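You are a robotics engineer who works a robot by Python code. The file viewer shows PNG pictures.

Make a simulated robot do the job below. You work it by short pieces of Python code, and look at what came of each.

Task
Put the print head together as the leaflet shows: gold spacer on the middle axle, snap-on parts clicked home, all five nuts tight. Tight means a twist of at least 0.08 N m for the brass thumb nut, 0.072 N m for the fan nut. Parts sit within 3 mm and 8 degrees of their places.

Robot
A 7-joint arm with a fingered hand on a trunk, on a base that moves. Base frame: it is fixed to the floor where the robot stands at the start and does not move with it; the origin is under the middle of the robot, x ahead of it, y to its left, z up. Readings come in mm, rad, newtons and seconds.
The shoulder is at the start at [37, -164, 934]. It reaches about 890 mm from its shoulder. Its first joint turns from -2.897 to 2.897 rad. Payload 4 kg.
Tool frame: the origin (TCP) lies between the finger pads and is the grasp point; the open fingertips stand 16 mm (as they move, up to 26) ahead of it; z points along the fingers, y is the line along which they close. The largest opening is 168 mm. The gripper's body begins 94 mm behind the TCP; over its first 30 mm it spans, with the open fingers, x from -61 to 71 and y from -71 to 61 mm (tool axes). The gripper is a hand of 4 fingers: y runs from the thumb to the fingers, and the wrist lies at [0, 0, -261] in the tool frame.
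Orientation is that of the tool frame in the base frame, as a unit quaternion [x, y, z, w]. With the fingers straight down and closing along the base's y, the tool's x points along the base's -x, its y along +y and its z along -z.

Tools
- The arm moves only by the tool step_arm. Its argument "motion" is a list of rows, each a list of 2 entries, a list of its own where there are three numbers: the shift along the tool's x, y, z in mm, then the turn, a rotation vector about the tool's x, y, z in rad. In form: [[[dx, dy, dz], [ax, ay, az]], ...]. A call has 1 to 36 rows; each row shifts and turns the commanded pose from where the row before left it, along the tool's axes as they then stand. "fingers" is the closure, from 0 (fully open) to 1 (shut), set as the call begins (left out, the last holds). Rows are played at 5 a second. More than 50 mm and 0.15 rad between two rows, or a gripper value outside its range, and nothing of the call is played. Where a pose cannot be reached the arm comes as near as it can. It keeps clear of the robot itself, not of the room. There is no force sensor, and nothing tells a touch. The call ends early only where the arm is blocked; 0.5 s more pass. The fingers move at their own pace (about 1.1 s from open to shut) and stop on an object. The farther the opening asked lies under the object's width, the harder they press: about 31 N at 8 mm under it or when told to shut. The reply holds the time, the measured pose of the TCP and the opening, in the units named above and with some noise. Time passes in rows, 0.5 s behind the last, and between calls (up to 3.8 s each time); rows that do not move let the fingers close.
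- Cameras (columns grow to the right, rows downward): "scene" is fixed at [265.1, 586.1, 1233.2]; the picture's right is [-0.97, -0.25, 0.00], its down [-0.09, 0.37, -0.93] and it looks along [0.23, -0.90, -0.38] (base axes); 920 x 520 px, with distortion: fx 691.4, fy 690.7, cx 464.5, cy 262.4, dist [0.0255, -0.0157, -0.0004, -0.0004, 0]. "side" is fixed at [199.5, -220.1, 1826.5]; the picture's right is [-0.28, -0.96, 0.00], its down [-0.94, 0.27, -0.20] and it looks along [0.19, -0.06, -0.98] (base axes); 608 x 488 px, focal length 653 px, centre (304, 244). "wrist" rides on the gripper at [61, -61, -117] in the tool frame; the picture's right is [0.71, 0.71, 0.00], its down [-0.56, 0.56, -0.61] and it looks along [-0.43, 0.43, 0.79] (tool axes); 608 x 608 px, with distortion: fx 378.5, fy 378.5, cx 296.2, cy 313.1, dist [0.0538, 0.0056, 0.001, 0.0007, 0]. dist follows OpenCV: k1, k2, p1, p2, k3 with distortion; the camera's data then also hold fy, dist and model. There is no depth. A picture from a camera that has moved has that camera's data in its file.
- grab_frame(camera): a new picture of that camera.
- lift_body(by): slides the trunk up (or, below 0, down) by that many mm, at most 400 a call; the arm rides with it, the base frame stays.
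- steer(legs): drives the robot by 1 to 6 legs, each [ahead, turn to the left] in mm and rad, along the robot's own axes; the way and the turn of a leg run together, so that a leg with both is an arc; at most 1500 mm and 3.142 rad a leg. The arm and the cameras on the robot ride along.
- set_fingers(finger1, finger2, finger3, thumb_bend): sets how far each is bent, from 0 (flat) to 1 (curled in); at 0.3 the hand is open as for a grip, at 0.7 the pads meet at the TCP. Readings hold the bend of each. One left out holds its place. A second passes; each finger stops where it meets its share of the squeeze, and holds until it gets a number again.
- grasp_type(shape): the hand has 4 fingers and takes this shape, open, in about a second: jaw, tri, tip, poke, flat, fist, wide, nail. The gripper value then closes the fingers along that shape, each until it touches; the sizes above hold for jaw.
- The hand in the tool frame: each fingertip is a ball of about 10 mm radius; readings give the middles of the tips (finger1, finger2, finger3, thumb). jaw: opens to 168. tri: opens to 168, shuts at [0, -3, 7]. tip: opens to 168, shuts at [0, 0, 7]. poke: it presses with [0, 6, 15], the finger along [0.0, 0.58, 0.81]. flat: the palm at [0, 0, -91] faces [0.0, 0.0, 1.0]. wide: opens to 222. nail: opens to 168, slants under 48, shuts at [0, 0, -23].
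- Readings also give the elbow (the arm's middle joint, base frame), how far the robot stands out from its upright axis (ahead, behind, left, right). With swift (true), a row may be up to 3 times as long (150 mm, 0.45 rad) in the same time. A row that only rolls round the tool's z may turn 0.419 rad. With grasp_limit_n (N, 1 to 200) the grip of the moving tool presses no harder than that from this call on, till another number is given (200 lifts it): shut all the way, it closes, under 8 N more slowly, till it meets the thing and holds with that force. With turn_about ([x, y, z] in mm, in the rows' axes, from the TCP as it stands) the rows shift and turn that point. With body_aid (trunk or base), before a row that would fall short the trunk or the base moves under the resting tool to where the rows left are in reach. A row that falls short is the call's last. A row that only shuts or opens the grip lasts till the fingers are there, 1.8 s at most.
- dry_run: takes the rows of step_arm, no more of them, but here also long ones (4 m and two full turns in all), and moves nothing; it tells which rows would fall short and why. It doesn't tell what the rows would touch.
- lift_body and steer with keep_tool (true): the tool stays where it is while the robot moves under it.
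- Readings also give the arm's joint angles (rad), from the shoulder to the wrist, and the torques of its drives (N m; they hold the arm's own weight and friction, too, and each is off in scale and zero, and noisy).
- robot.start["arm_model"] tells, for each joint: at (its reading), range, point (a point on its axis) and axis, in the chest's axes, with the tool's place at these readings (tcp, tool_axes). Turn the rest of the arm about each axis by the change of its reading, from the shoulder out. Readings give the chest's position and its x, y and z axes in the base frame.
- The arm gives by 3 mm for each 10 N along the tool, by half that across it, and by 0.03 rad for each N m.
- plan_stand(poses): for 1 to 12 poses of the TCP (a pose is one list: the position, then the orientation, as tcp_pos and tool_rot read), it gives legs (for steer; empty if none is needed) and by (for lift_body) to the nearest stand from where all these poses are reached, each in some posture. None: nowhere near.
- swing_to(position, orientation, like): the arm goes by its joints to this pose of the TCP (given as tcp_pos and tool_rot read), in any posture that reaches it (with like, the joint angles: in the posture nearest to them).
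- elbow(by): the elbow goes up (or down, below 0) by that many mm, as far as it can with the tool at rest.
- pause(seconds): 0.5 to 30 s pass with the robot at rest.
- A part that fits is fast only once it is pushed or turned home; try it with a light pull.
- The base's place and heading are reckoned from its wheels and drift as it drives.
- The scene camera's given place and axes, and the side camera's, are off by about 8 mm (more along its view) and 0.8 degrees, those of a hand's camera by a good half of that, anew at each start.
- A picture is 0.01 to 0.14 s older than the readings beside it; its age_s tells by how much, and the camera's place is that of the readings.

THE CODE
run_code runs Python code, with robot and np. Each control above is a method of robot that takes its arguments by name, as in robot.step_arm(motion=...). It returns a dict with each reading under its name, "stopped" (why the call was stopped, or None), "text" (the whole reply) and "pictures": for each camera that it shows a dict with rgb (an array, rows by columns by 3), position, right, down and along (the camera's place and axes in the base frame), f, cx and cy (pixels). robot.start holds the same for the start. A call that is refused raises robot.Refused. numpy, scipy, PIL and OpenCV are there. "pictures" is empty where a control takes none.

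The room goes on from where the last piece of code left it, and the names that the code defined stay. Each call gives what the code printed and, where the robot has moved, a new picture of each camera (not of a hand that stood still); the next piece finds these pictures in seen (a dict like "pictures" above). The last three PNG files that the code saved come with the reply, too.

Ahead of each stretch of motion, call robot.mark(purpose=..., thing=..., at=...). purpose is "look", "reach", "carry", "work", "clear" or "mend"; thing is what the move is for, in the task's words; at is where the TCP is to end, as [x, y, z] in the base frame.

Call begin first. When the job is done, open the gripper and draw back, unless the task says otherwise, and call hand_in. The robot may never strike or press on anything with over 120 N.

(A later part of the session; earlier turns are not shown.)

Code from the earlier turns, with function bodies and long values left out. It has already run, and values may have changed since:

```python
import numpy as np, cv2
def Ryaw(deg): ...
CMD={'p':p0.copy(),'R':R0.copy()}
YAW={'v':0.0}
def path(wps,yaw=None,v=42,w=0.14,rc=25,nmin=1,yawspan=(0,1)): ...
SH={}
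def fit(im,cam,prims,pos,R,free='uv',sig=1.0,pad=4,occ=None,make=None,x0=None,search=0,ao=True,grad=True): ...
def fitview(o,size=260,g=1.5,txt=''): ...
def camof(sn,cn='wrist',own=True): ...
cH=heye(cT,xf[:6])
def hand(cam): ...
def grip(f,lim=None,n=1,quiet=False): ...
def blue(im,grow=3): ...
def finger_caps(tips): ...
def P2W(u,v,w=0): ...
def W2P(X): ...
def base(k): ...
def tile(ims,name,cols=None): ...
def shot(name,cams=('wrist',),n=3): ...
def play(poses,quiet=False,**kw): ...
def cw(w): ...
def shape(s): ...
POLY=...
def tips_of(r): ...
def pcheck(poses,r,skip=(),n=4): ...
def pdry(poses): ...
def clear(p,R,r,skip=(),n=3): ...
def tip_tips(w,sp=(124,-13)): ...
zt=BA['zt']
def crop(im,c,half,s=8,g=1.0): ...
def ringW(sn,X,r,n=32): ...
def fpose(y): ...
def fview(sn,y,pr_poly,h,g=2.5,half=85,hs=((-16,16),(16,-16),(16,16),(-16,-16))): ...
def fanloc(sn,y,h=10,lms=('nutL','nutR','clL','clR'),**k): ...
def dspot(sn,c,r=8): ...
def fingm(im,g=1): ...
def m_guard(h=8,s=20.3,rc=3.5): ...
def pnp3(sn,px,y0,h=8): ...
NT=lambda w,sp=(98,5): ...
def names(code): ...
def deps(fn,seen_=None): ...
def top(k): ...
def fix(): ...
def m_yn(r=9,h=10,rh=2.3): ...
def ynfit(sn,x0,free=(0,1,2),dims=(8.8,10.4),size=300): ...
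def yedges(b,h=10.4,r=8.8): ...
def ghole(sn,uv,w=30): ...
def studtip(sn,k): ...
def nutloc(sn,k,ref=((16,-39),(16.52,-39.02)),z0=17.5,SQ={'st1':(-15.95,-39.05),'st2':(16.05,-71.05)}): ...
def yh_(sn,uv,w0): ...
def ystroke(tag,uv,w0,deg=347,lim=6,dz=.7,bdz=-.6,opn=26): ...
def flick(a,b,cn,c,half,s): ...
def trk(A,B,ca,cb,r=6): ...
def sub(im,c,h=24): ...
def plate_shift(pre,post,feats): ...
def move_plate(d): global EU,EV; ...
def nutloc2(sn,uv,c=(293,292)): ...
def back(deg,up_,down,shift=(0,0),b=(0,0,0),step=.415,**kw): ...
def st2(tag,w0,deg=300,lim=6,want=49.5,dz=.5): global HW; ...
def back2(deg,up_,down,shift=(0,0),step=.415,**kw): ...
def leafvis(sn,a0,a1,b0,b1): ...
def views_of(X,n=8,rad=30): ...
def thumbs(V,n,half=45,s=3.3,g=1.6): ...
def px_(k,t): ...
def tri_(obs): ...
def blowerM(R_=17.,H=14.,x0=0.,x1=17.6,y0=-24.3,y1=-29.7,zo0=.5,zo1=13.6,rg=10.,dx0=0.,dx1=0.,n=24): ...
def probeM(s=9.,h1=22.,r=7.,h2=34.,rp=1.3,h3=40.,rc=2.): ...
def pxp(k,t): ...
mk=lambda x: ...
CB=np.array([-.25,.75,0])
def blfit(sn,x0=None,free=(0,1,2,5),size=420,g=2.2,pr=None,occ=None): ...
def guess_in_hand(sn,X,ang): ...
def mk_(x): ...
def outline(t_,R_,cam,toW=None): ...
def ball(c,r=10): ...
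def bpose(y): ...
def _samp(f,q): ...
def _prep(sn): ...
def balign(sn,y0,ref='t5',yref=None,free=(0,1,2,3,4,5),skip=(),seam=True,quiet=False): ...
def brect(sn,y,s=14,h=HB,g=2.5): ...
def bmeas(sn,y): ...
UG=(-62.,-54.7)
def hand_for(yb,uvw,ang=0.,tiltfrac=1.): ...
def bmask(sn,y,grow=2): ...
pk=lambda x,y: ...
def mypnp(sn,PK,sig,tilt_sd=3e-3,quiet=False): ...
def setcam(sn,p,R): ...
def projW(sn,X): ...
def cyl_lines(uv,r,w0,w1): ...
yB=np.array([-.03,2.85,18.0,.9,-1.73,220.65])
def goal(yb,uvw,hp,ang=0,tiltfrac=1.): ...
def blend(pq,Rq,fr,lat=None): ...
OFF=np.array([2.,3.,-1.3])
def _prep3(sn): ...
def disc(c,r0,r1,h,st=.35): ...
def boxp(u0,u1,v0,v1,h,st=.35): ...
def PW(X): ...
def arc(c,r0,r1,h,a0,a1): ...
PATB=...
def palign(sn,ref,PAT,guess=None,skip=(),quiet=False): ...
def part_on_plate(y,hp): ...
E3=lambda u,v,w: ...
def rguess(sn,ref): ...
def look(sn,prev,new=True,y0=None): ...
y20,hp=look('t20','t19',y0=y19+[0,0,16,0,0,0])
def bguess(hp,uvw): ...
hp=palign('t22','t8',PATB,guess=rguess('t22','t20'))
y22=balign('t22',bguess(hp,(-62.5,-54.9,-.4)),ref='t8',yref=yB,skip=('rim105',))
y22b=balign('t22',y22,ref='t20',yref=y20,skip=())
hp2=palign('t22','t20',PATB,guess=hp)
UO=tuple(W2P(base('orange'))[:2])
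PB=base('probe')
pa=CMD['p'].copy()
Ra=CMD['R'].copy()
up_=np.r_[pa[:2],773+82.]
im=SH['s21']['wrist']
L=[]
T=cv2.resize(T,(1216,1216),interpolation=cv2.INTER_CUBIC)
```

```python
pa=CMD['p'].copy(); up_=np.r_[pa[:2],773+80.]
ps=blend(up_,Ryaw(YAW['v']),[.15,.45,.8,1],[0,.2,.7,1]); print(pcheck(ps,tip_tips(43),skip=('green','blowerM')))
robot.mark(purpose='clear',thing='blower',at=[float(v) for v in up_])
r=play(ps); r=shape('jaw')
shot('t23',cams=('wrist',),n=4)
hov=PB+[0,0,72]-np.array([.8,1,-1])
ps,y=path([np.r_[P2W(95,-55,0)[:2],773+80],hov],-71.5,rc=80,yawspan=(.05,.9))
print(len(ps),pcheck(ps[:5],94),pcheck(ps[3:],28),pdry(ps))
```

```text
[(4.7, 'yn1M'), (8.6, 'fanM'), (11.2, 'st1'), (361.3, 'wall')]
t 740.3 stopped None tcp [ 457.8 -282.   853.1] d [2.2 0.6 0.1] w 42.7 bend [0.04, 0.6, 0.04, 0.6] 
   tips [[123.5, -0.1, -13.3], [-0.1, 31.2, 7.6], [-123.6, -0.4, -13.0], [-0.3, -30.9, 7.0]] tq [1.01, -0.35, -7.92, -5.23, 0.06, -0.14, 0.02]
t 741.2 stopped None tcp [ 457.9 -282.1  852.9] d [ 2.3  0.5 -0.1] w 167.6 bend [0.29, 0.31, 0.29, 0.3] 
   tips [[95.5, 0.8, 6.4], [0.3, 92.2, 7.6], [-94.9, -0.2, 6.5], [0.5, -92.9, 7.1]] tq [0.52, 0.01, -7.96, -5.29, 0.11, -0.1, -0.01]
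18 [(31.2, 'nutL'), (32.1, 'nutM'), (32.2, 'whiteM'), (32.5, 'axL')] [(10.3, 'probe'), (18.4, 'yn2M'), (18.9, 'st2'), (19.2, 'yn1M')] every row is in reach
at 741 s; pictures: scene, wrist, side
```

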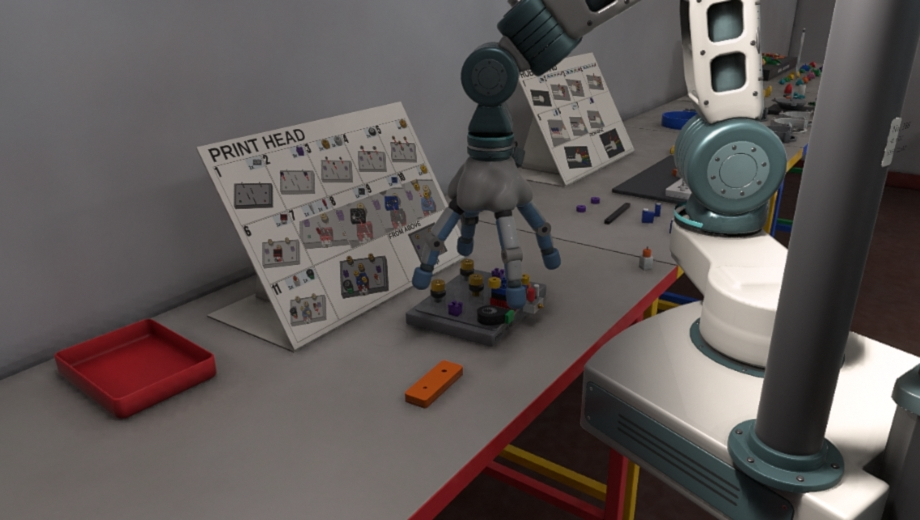

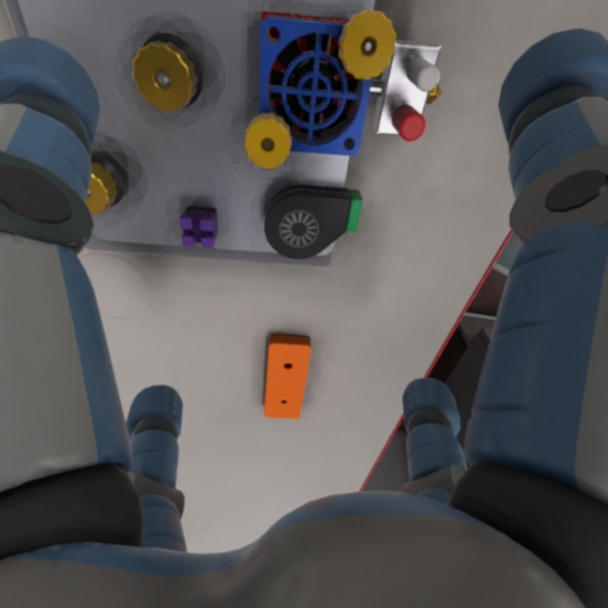

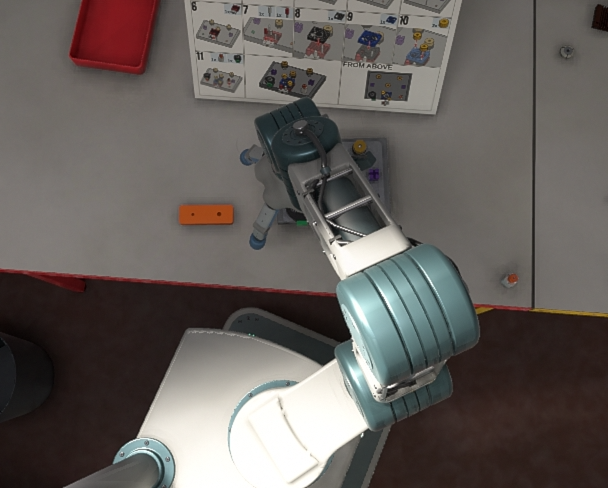

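```python
robot.mark(purpose='reach',thing='probe',at=[float(v) for v in hov])
r=play(ps,fingers=cw(40),grasp_limit_n=30); YAW['v']=y
shot('u1',cams=('wrist',),n=4)
g0=guess_in_hand('u1',PB,33.5); print(g0)
im=SH['u1']['wrist']; q=cH.proj((g0[:3]-[0,0,20])[None])[0]; tile([crop(im['f32'],q,50,9,1.5)],'a.png',1); print(q)
```

```text
t 745.2 stopped None tcp [ 243.7 -579.9  822.6] d [1.  1.1 1.1] w 40.6 bend [0.61, 0.6, 0.61, 0.6] 
   tips [[28.5, 0.4, 5.9], [0.4, 30.1, 6.9], [-30.6, 0.2, 5.9], [0.2, -28.9, 6.9]] tq [0.49, -0.14, -8.95, -4.5, 0.16, -0.13, -0.02]
[ -3.09  -3.21  72.11   0.     0.   105.09]
[285.48 238.45]
at 745 s; pictures: scene, wrist, side, a.png
```

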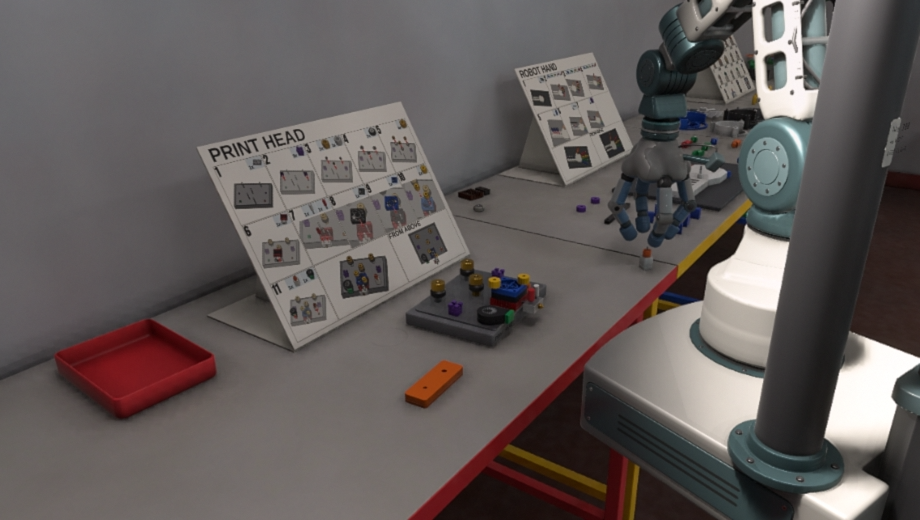

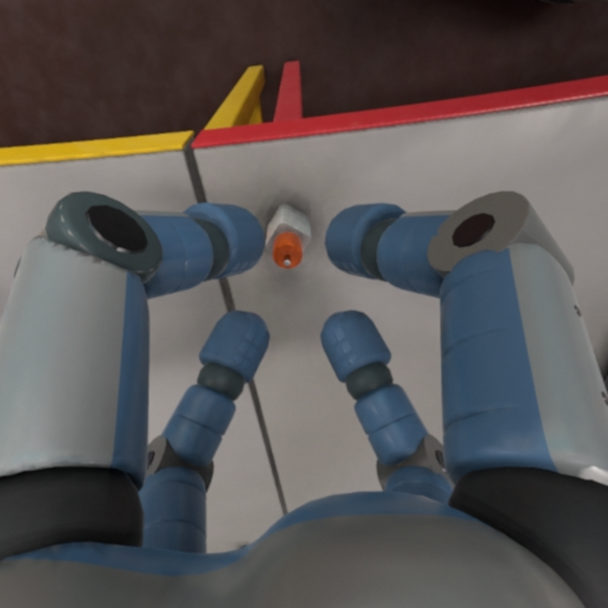

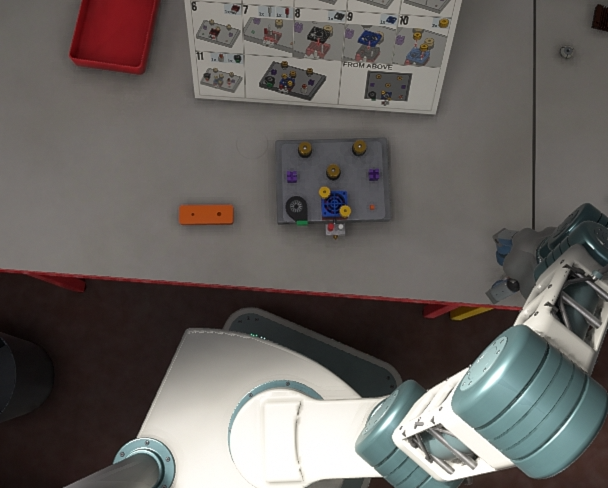

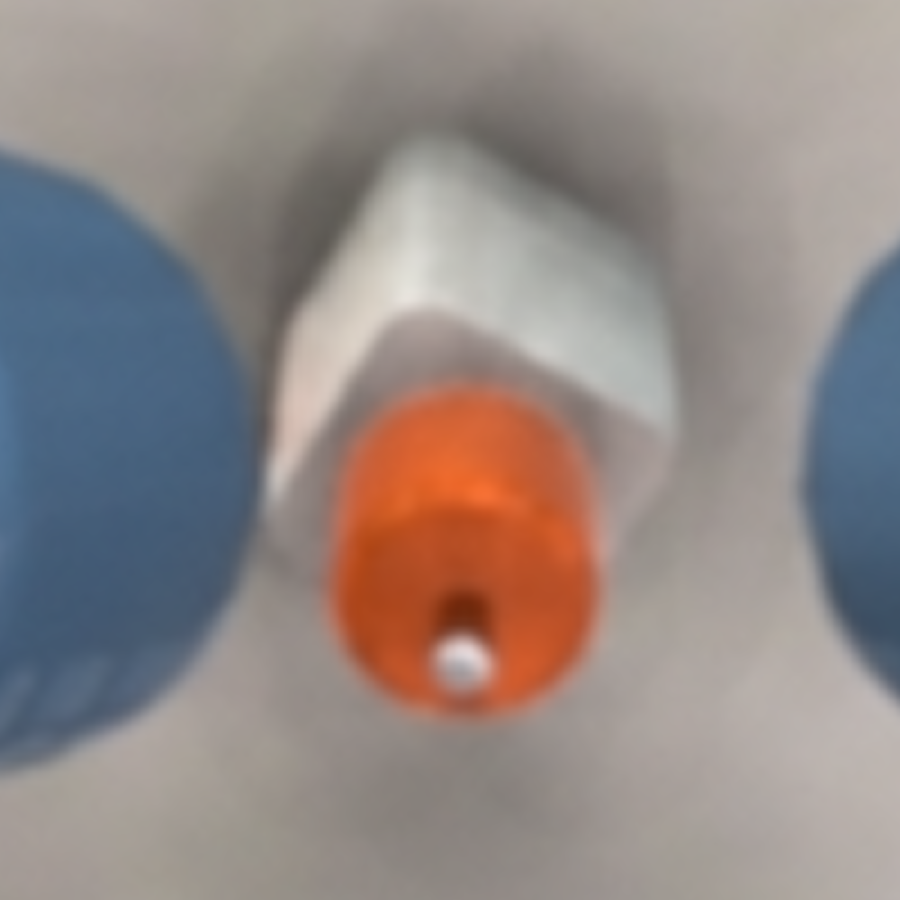

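```python
def pfit(sn,x0,shape0,free=(0,1,5),sfree=(),size=420,g=1.5,occ=None,pad=3):
    im=SH[sn]['wrist']; x0=np.array(x0,float); s0=np.array(shape0,float); fr=list(free); sf=list(sfree)
    def full(x): y=x0.copy(); y[fr]=x[:len(fr)]; s=s0.copy(); s[sf]=x[len(fr):]; return y,s
    def mk_(x): y,s=full(np.array(x)); return (probeM(*s),*bpose(y))
    xs=list(x0[fr])+list(s0[sf]); st=list(np.array([.12,.12,.2,.4,.4,.6])[fr])+list(np.array([.12,.25,.12,.25,.1,.3,.3])[sf])
    o=fit(im,cH,*mk_(xs),make=mk_,x0=(xs,st),ao=False,occ=blue(im,2) if occ is None else occ,pad=pad); y,s=full(o['x']); print(sn,'in hand',y.round(2),'shape',s.round(2),'sd',np.sqrt(np.diag(o['cov'])).round(2),'rms %.1f'%o['rms']); return y,s,fitview(o,size,g,sn)
SP=[8.7,24.,6.8,34.5,1.4,41.,2.]
g1=g0+[.8,.3,0,0,0,0]
yu1,s1,v1=pfit('u1',g1,SP); yu1,s1,v2=pfit('u1',yu1,SP,sfree=(0,1,2,3,5,6)); tile([v1,v2],'a.png',2)
```

```text
u1 in hand [ -2.96  -1.87  72.11   0.     0.   104.3 ] shape [ 8.7 24.   6.8 34.5  1.4 41.   2. ] sd [0.05 0.04 0.4 ] rms 6.0
u1 in hand [ -3.9   -1.04  72.11   0.     0.   104.5 ] shape [ 8.91 21.36  6.62 33.34  1.4  38.73  3.59] sd [0.08 0.07 0.5  0.08 0.19 0.05 0.24 0.26 0.25] rms 4.9
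at 745 s; pictures: a.png
```

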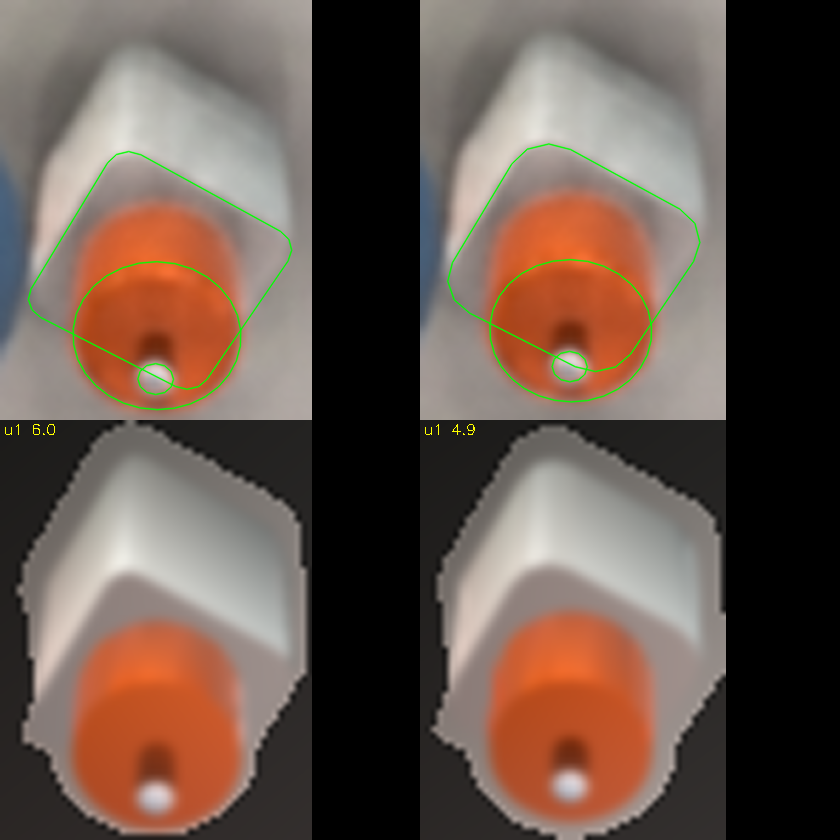

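```python
d_=np.array([-3.6,-1.3,72.1])-CB-[0,0,27.5]
pq=CMD['p']+CMD['R']@d_
ps=blend(pq,Ryaw(YAW['v']-.6),[.06,.22,.45,.68,.86,.96,1],[.4,.8,1,1,1,1,1])
print(pdry(ps))
robot.mark(purpose='reach',thing='probe',at=[float(v) for v in pq])
r=play(ps); YAW['v']-=.6
shot('u2',cams=('wrist',),n=5)
ph,Rh=hand(camof('u2')); zz=ph[2]-zt; print(zz)
yu2,s2,v1=pfit('u2',[-.25,.75,zz,0,0,105],s1); yu2,s2,v2=pfit('u2',yu2,s1,sfree=(0,1,2,3,4,5,6)); tile([v1,v2],'a.png',2)
tile([crop(SH['u2']['wrist']['f32'],(296,295),60,9,1.5)],'b.png',1)
```

```text
every row is in reach
t 746.9 stopped None tcp [ 241.6 -582.1  775.5] d [-0.2  2.8 -1.4] w 40.6 bend [0.61, 0.6, 0.61, 0.6] 
   tips [[28.5, 0.4, 5.9], [0.4, 30.1, 6.9], [-30.6, 0.2, 5.9], [0.2, -28.9, 6.9]] tq [0.63, -0.09, -9.65, -4.0, 0.13, -0.13, -0.02]
26.56099756735989
u2 in hand [ -1.52   1.67  26.56   0.     0.   103.8 ] shape [ 8.91 21.36  6.62 33.34  1.4  38.73  3.59] sd [0.03 0.03 0.3 ] rms 5.3
u2 in hand [ -0.96   1.23  26.56   0.     0.   104.42] shape [ 8.65 22.4   6.8  33.31  1.47 39.48  2.02] sd [0.05 0.05 0.24 0.03 0.09 0.05 0.14 0.05 0.12 0.12] rms 4.9
at 747 s; pictures: scene, wrist, side, a.png, b.png
```

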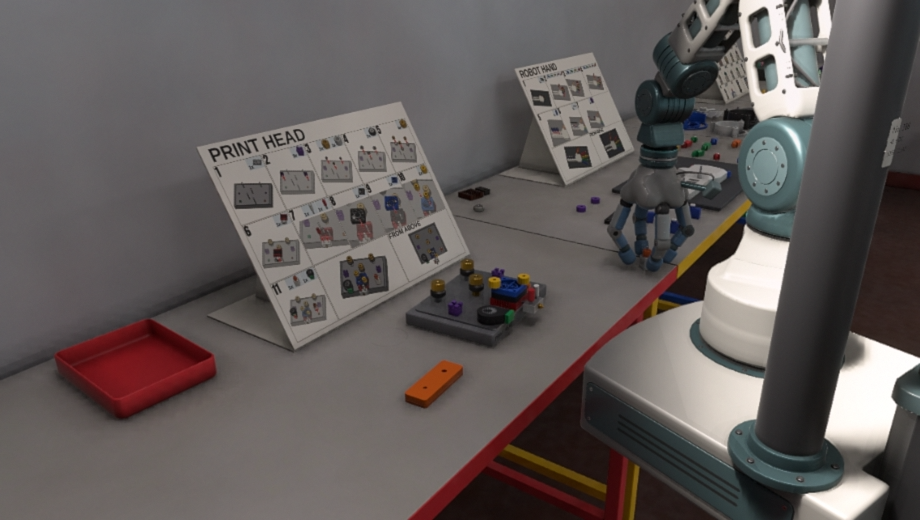

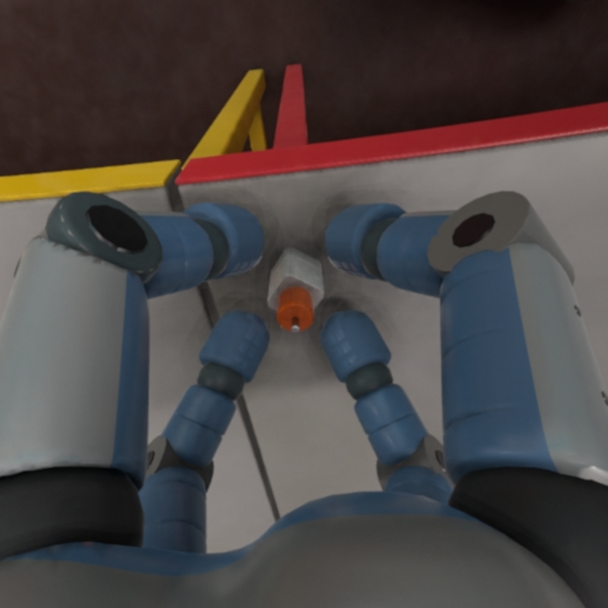

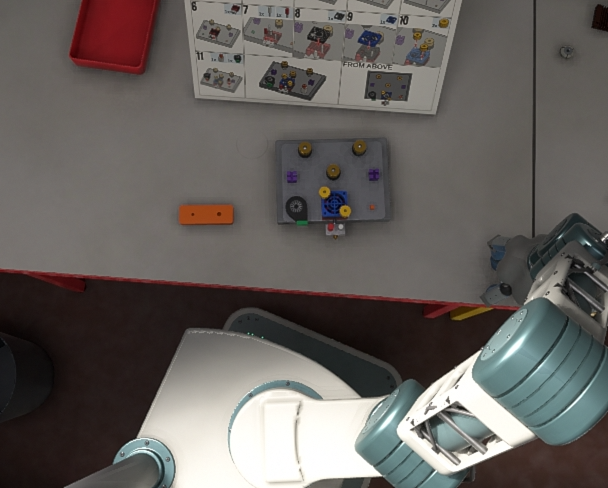

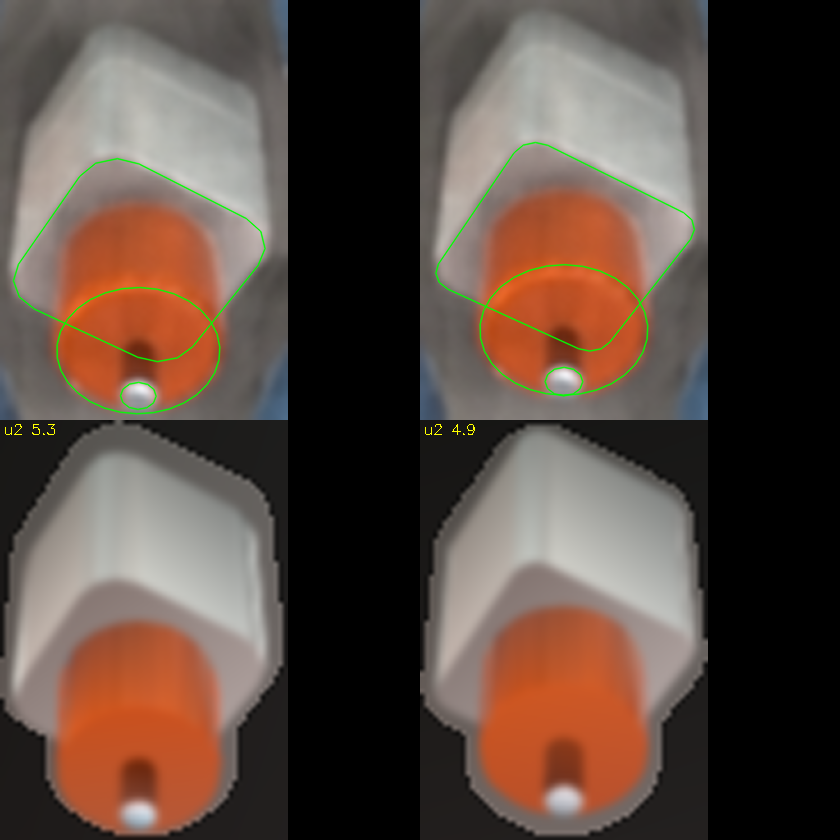

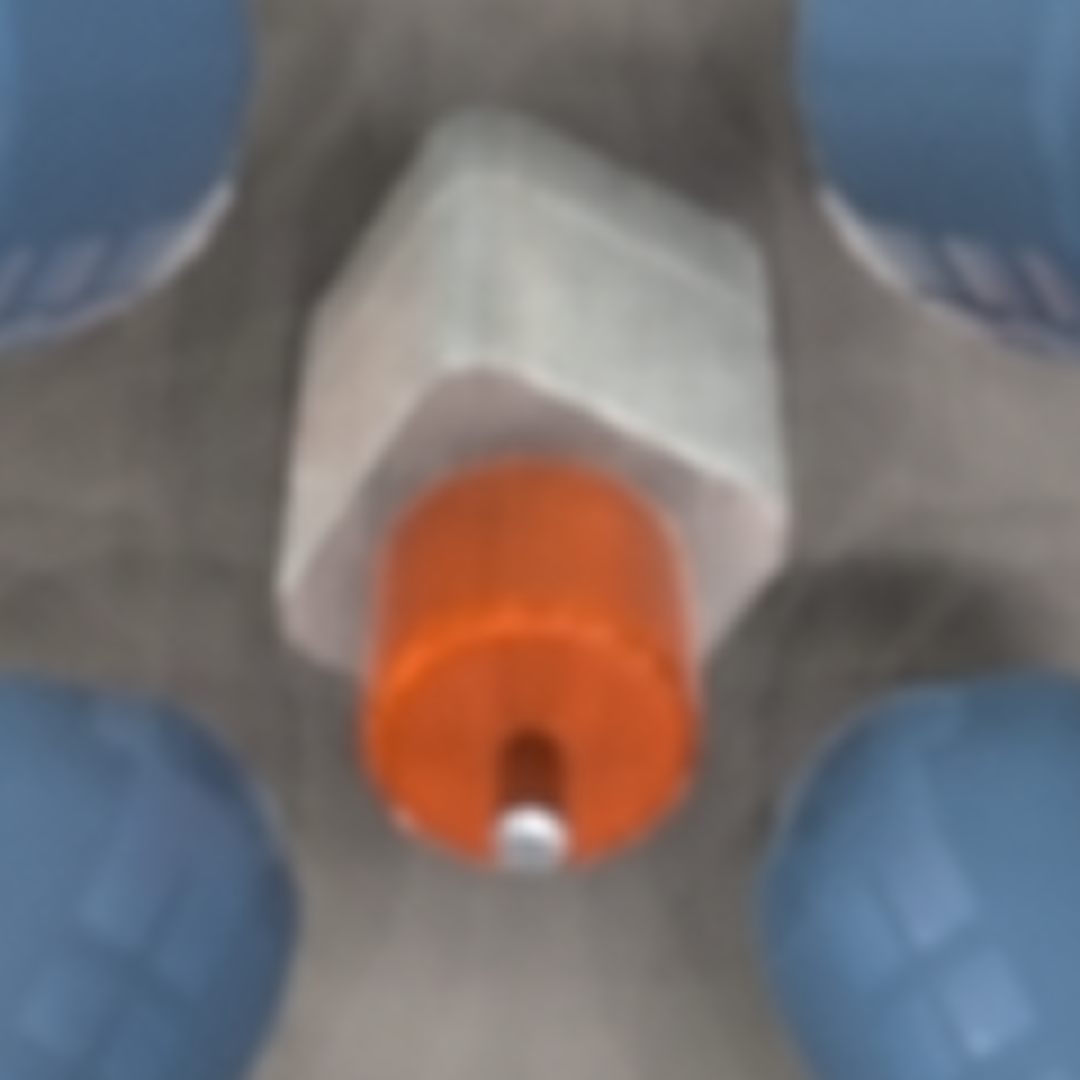

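```python
r=grip(1.0,lim=5,n=4)
shot('u3',cams=('wrist',),n=4)
tile([crop(SH['u3']['wrist']['f32'],(296,295),60,9,1.8)],'b.png',1)
```

```text
t 748.9 stopped None tcp [ 241.9 -581.8  778.1] d [0.1 3.1 1.2] w 12.6 bend [0.67, 0.66, 0.66, 0.67] 
   tips [[15.9, 0.6, 5.6], [-0.4, 17.1, 7.1], [-17.9, 0.1, 6.8], [0.7, -16.3, 7.4]] tq [0.77, 0.04, -9.3, -3.9, 0.02, -0.02, -0.01]
at 749 s; pictures: scene, wrist, side, b.png
```

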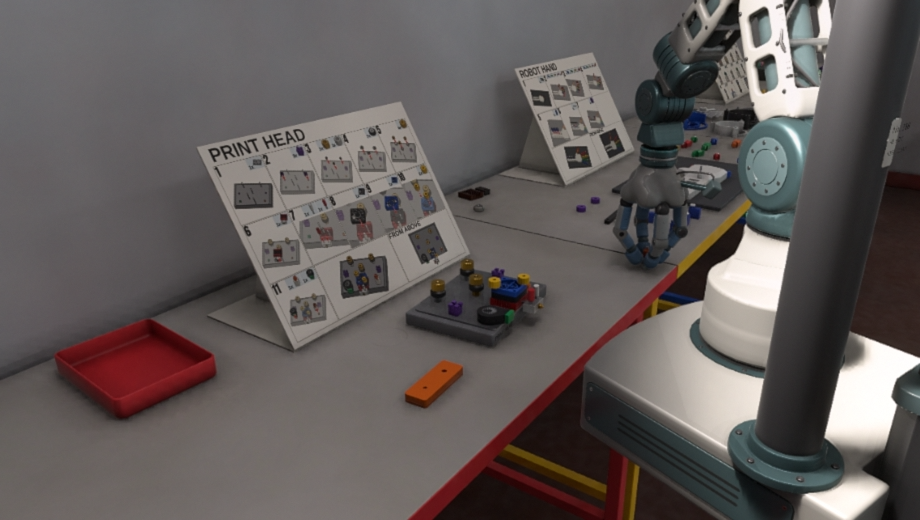

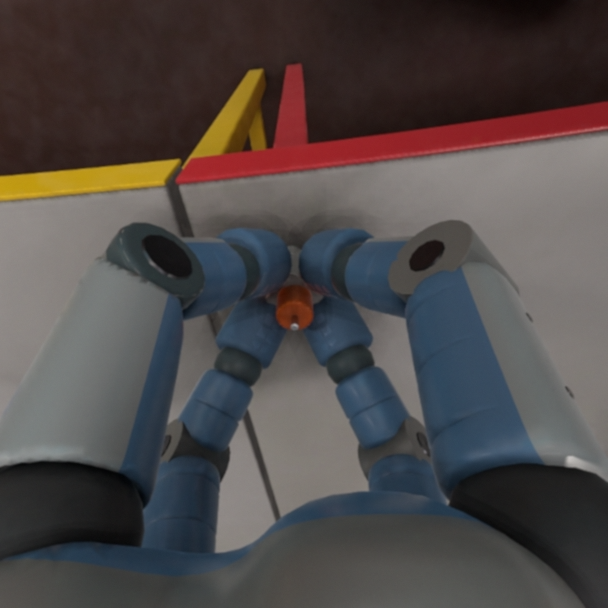

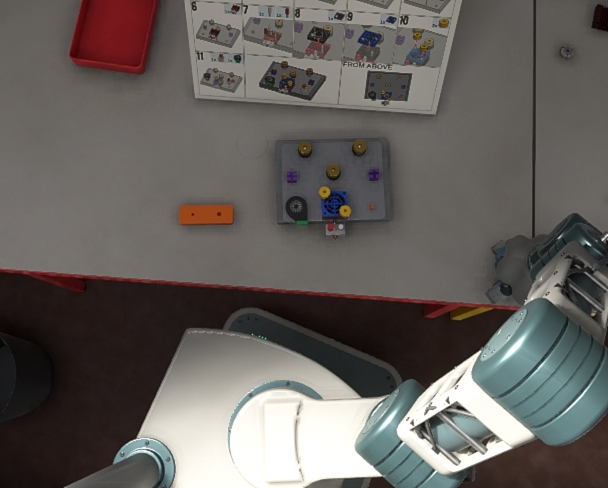

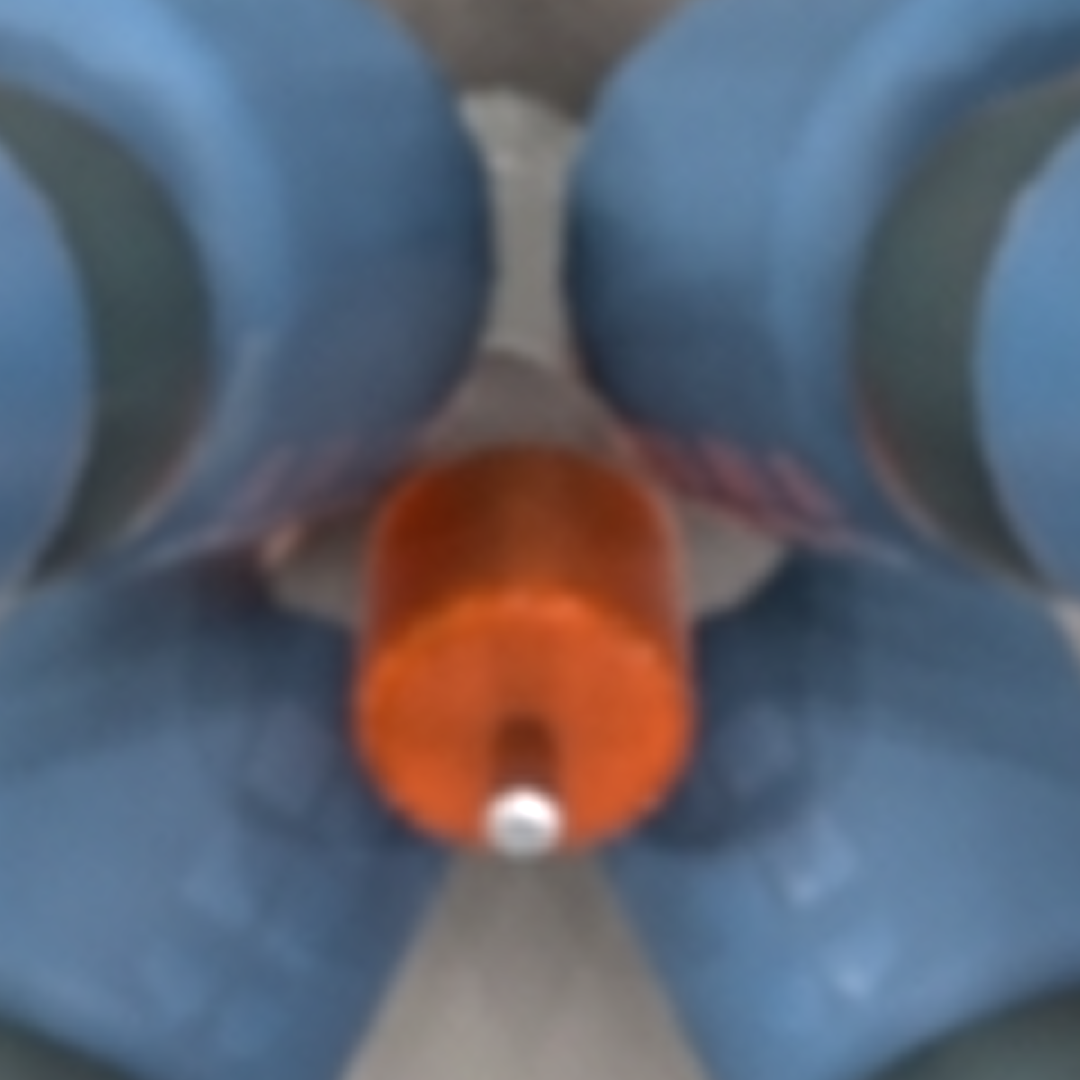

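```python
pa=CMD['p'].copy(); Ra=CMD['R'].copy(); y_=YAW['v']-10.5
pq=pa+[0,0,10.0]+Ra@np.array([-.3,.2,0])
ps=[(pa,Ra)]+blend(pq,Ryaw(y_),[.25,.7,1])
robot.mark(purpose='mend',thing='probe',at=[float(v) for v in pq])
r=play(ps,fingers=cw(40),grasp_limit_n=30); YAW['v']=y_
shot('u4',cams=('wrist',),n=5)
ph,Rh=hand(camof('u4')); zz=ph[2]-zt; print(zz)
yu4,s4,v1=pfit('u4',[-.7,1,37.3,0,0,105],s2,free=(0,1,2,5)); yu4b,s4,v2=pfit('u4',[-.7,1,37.3,0,0,yu4[5]],s2,sfree=(0,1,2,3,4,5,6)); tile([v1,v2],'a.png',2)
tile([crop(SH['u4']['wrist']['f32'],(296,280),60,9,1.5)],'b.png',1)
```

```text
t 750.9 stopped None tcp [ 240.5 -584.   786.9] d [-1.6  1.1  0. ] w 39.5 bend [0.6, 0.6, 0.6, 0.61] 
   tips [[30.8, 0.4, 6.8], [0.7, 30.2, 5.8], [-30.0, -0.2, 6.7], [0.4, -29.9, 6.5]] tq [0.38, 0.27, -9.05, -4.58, 0.1, 0.01, 0.01]
37.5148156767317
u4 in hand [ -0.16   1.38  36.43   0.     0.   110.77] shape [ 8.65 22.4   6.8  33.31  1.47 39.48  2.02] sd [0.06 0.04 0.11 0.27] rms 5.1
u4 in hand [ -0.67   2.01  37.3    0.     0.   110.4 ] shape [ 8.87 22.14  6.79 33.19  1.56 39.49  3.05] sd [0.04 0.05 0.29 0.04 0.12 0.05 0.15 0.05 0.17 0.13] rms 4.9
at 751 s; pictures: scene, wrist, side, a.png, b.png
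```

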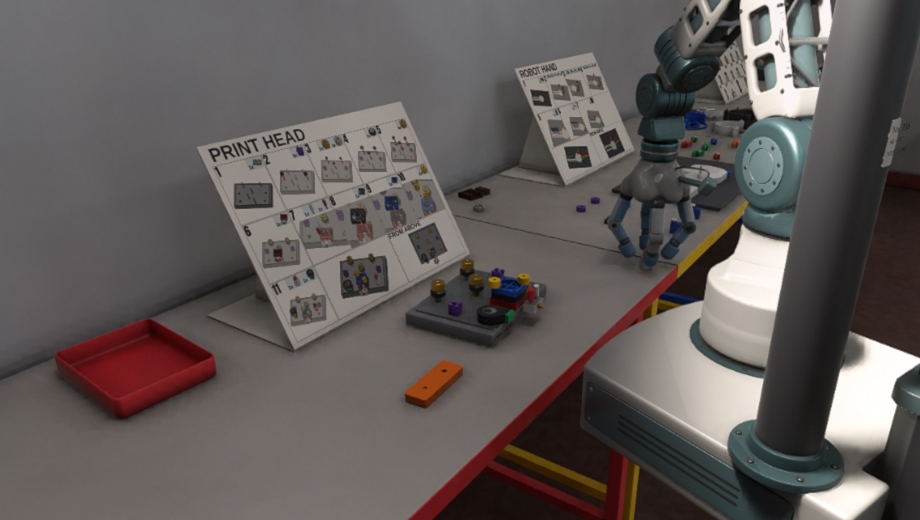

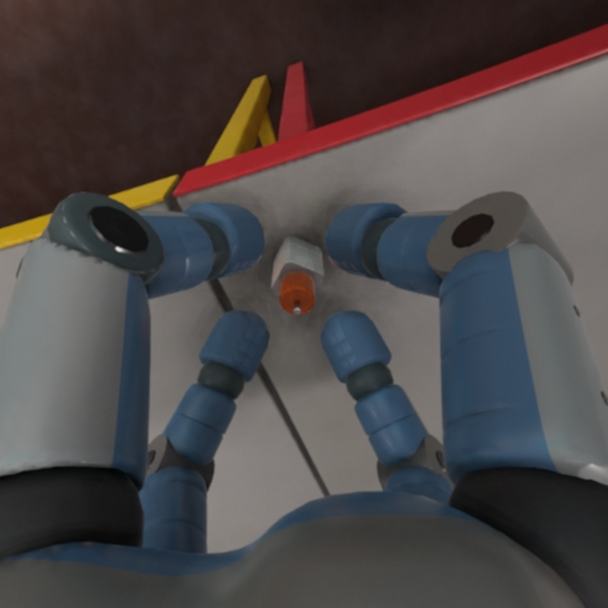

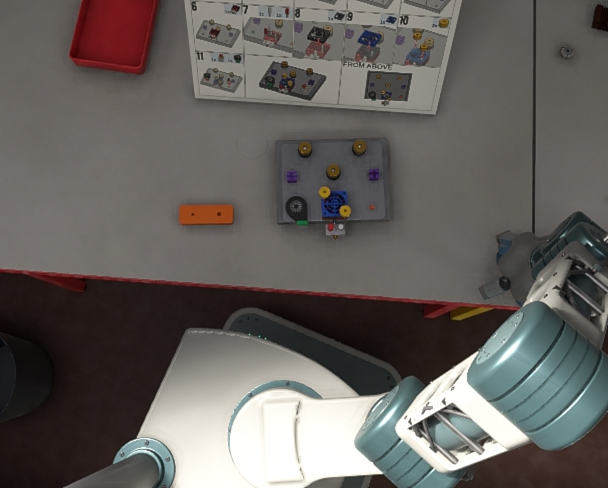

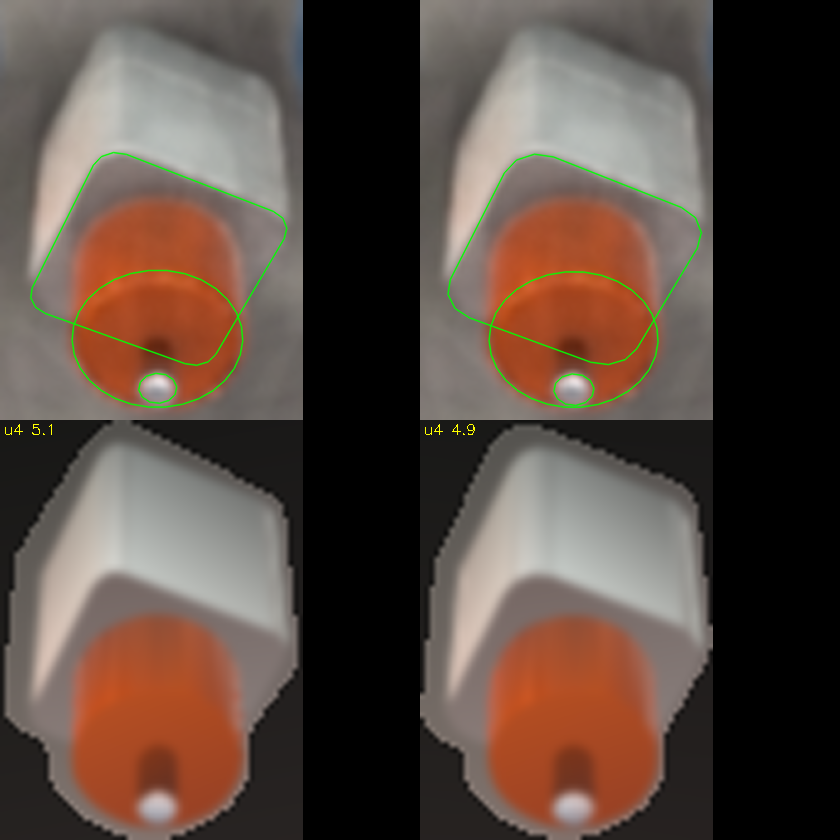

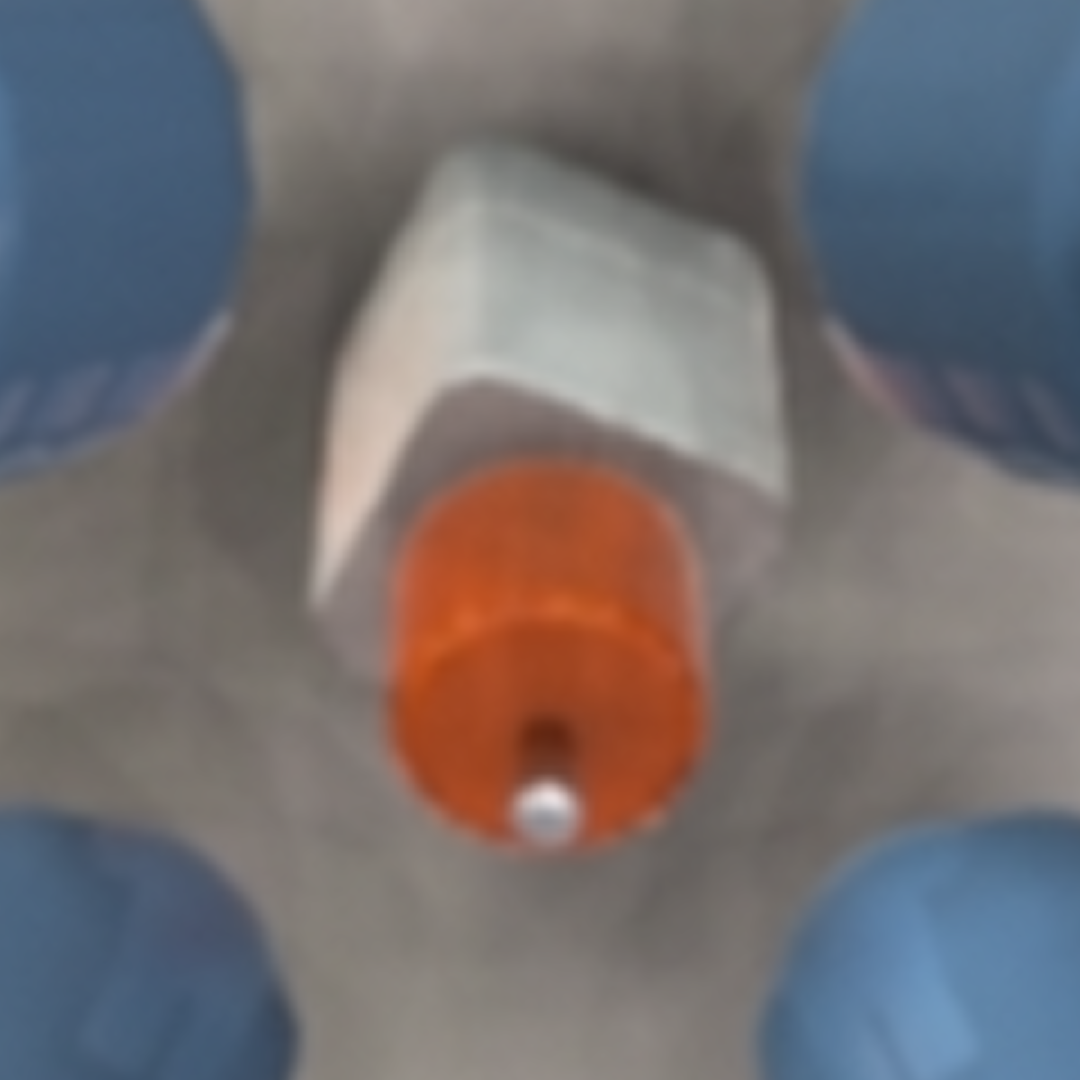

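```python
y_=YAW['v']+5; pq=CMD['p']+CMD['R']@np.array([0,.8,0])
robot.mark(purpose='reach',thing='probe',at=[float(v) for v in pq])
r=play([(pq,Ryaw(y_))]); YAW['v']=y_
shot('u5',cams=('wrist',),n=6)
ph,Rh=hand(camof('u5')); zz=ph[2]-zt; print(zz)
SP=np.array([8.8,22.3,6.8,33.3,1.5,39.5,2.7])
yu5,_,v1=pfit('u5',[-.6,1.2,37.2,0,0,105.5],SP,free=(0,1,2,5)); yu5b,s5,v2=pfit('u5',[-.6,1.2,37.2,0,0,yu5[5]],SP,sfree=(0,1,2,3,4,5,6)); tile([v1,v2],'a.png',2)
```

```text
t 751.6 stopped None tcp [ 243.8 -583.4  787.1] d [0.9 1.6 0.2] w 39.5 bend [0.6, 0.6, 0.6, 0.61] 
   tips [[30.8, 0.4, 6.8], [0.7, 30.2, 5.8], [-30.0, -0.2, 6.7], [0.4, -29.9, 6.5]] tq [0.95, -0.02, -9.33, -4.67, -0.01, -0.14, -0.05]
37.85253529912245
u5 in hand [ -0.26   0.57  36.85   0.     0.   106.03] shape [ 8.8 22.3  6.8 33.3  1.5 39.5  2.7] sd [0.05 0.05 0.11 0.3 ] rms 4.8
u5 in hand [ -0.61   0.94  37.2    0.     0.   105.6 ] shape [ 9.05 22.24  6.92 32.67  1.56 39.25  3.27] sd [0.05 0.06 0.28 0.04 0.13 0.05 0.16 0.05 0.17 0.12] rms 4.8
at 752 s; pictures: scene, wrist, side, a.png
```

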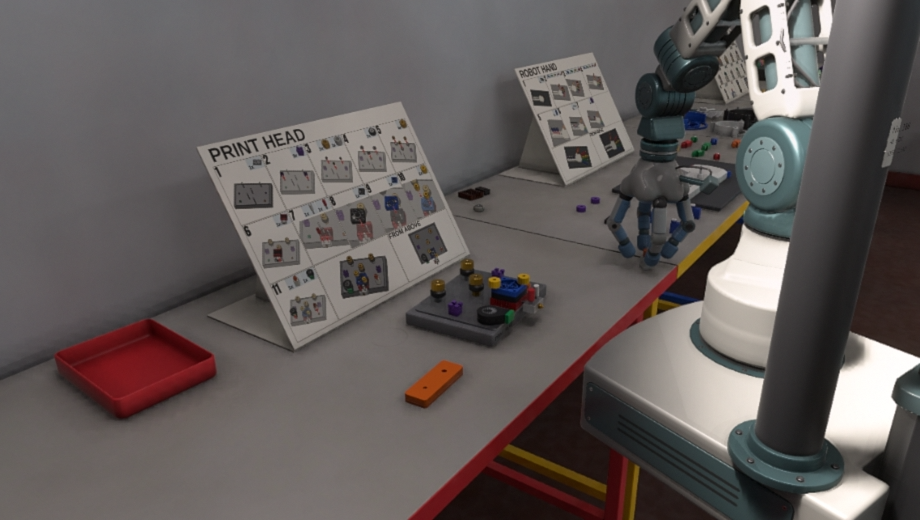

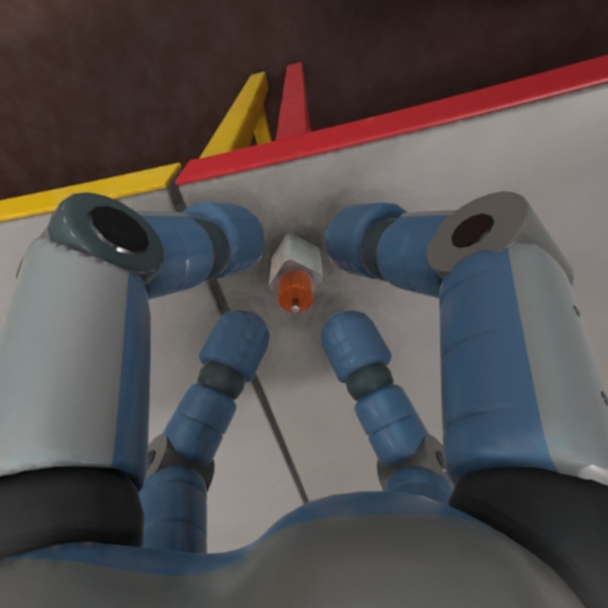

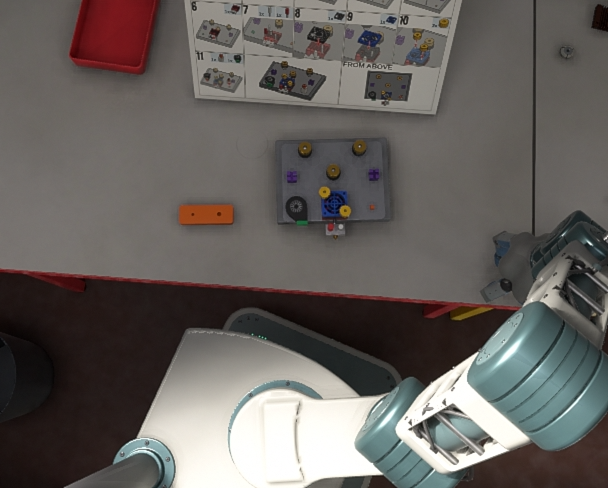

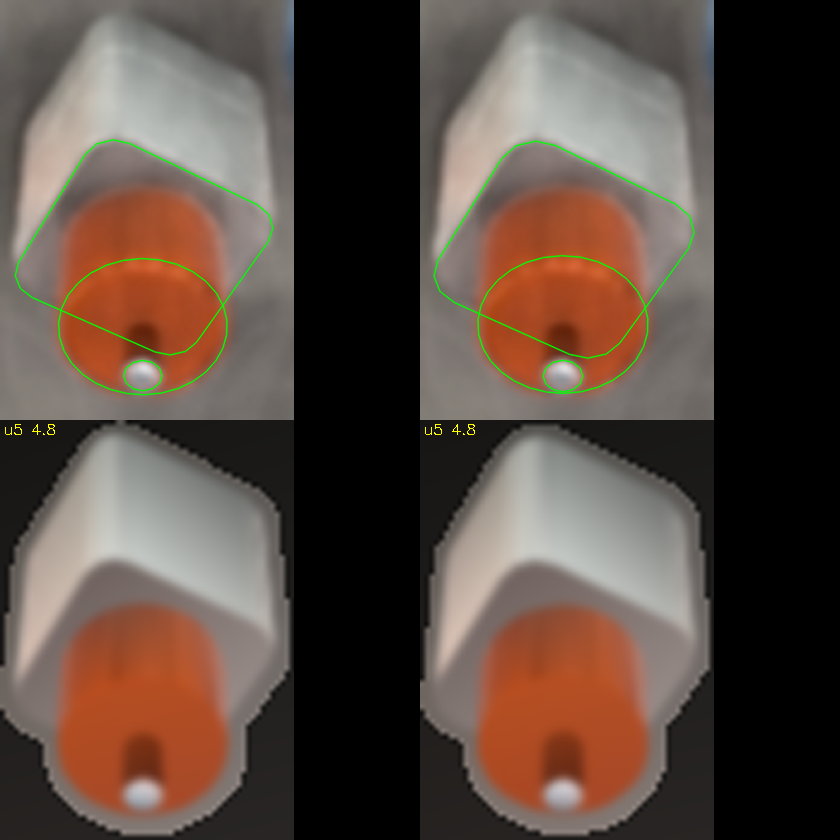

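```python
r=grip(1.0,lim=5,n=3)
shot('u6',cams=('wrist',),n=5)
pa=CMD['p'].copy(); Ra=CMD['R'].copy()
robot.mark(purpose='carry',thing='probe',at=[float(v) for v in pa+[0,0,9]])
r=play([(pa+[0,0,3],Ra),(pa+[0,0,9],Ra)])
shot('u7',cams=('wrist',),n=5)
tile([crop(SH[k]['wrist']['f32'],(296,272),50,6,1.8) for k in ('u5','u6','u7')],'b.png',3)
```

```text
t 753.1 stopped None tcp [ 243.8 -583.6  787. ] d [0.9 1.4 0.1] w 5.5 bend [0.67, 0.66, 0.68, 0.7] 
   tips [[15.0, 0.0, 6.9], [-0.2, 18.3, 7.1], [-12.6, -0.2, 6.4], [0.0, -10.5, 7.3]] tq [0.58, -0.03, -9.16, -4.29, 0.05, -0.12, -0.01]
t 753.9 stopped None tcp [ 244.3 -582.4  795.5] d [ 1.4  2.6 -0.4] w 5.6 bend [0.67, 0.66, 0.68, 0.7] 
   tips [[15.0, 0.0, 6.9], [-0.2, 18.3, 7.1], [-12.6, -0.2, 6.4], [0.0, -10.5, 7.3]] tq [0.31, -0.08, -9.03, -4.75, 0.13, 0.01, 0.02]
at 754 s; pictures: scene, wrist, side, b.png
```

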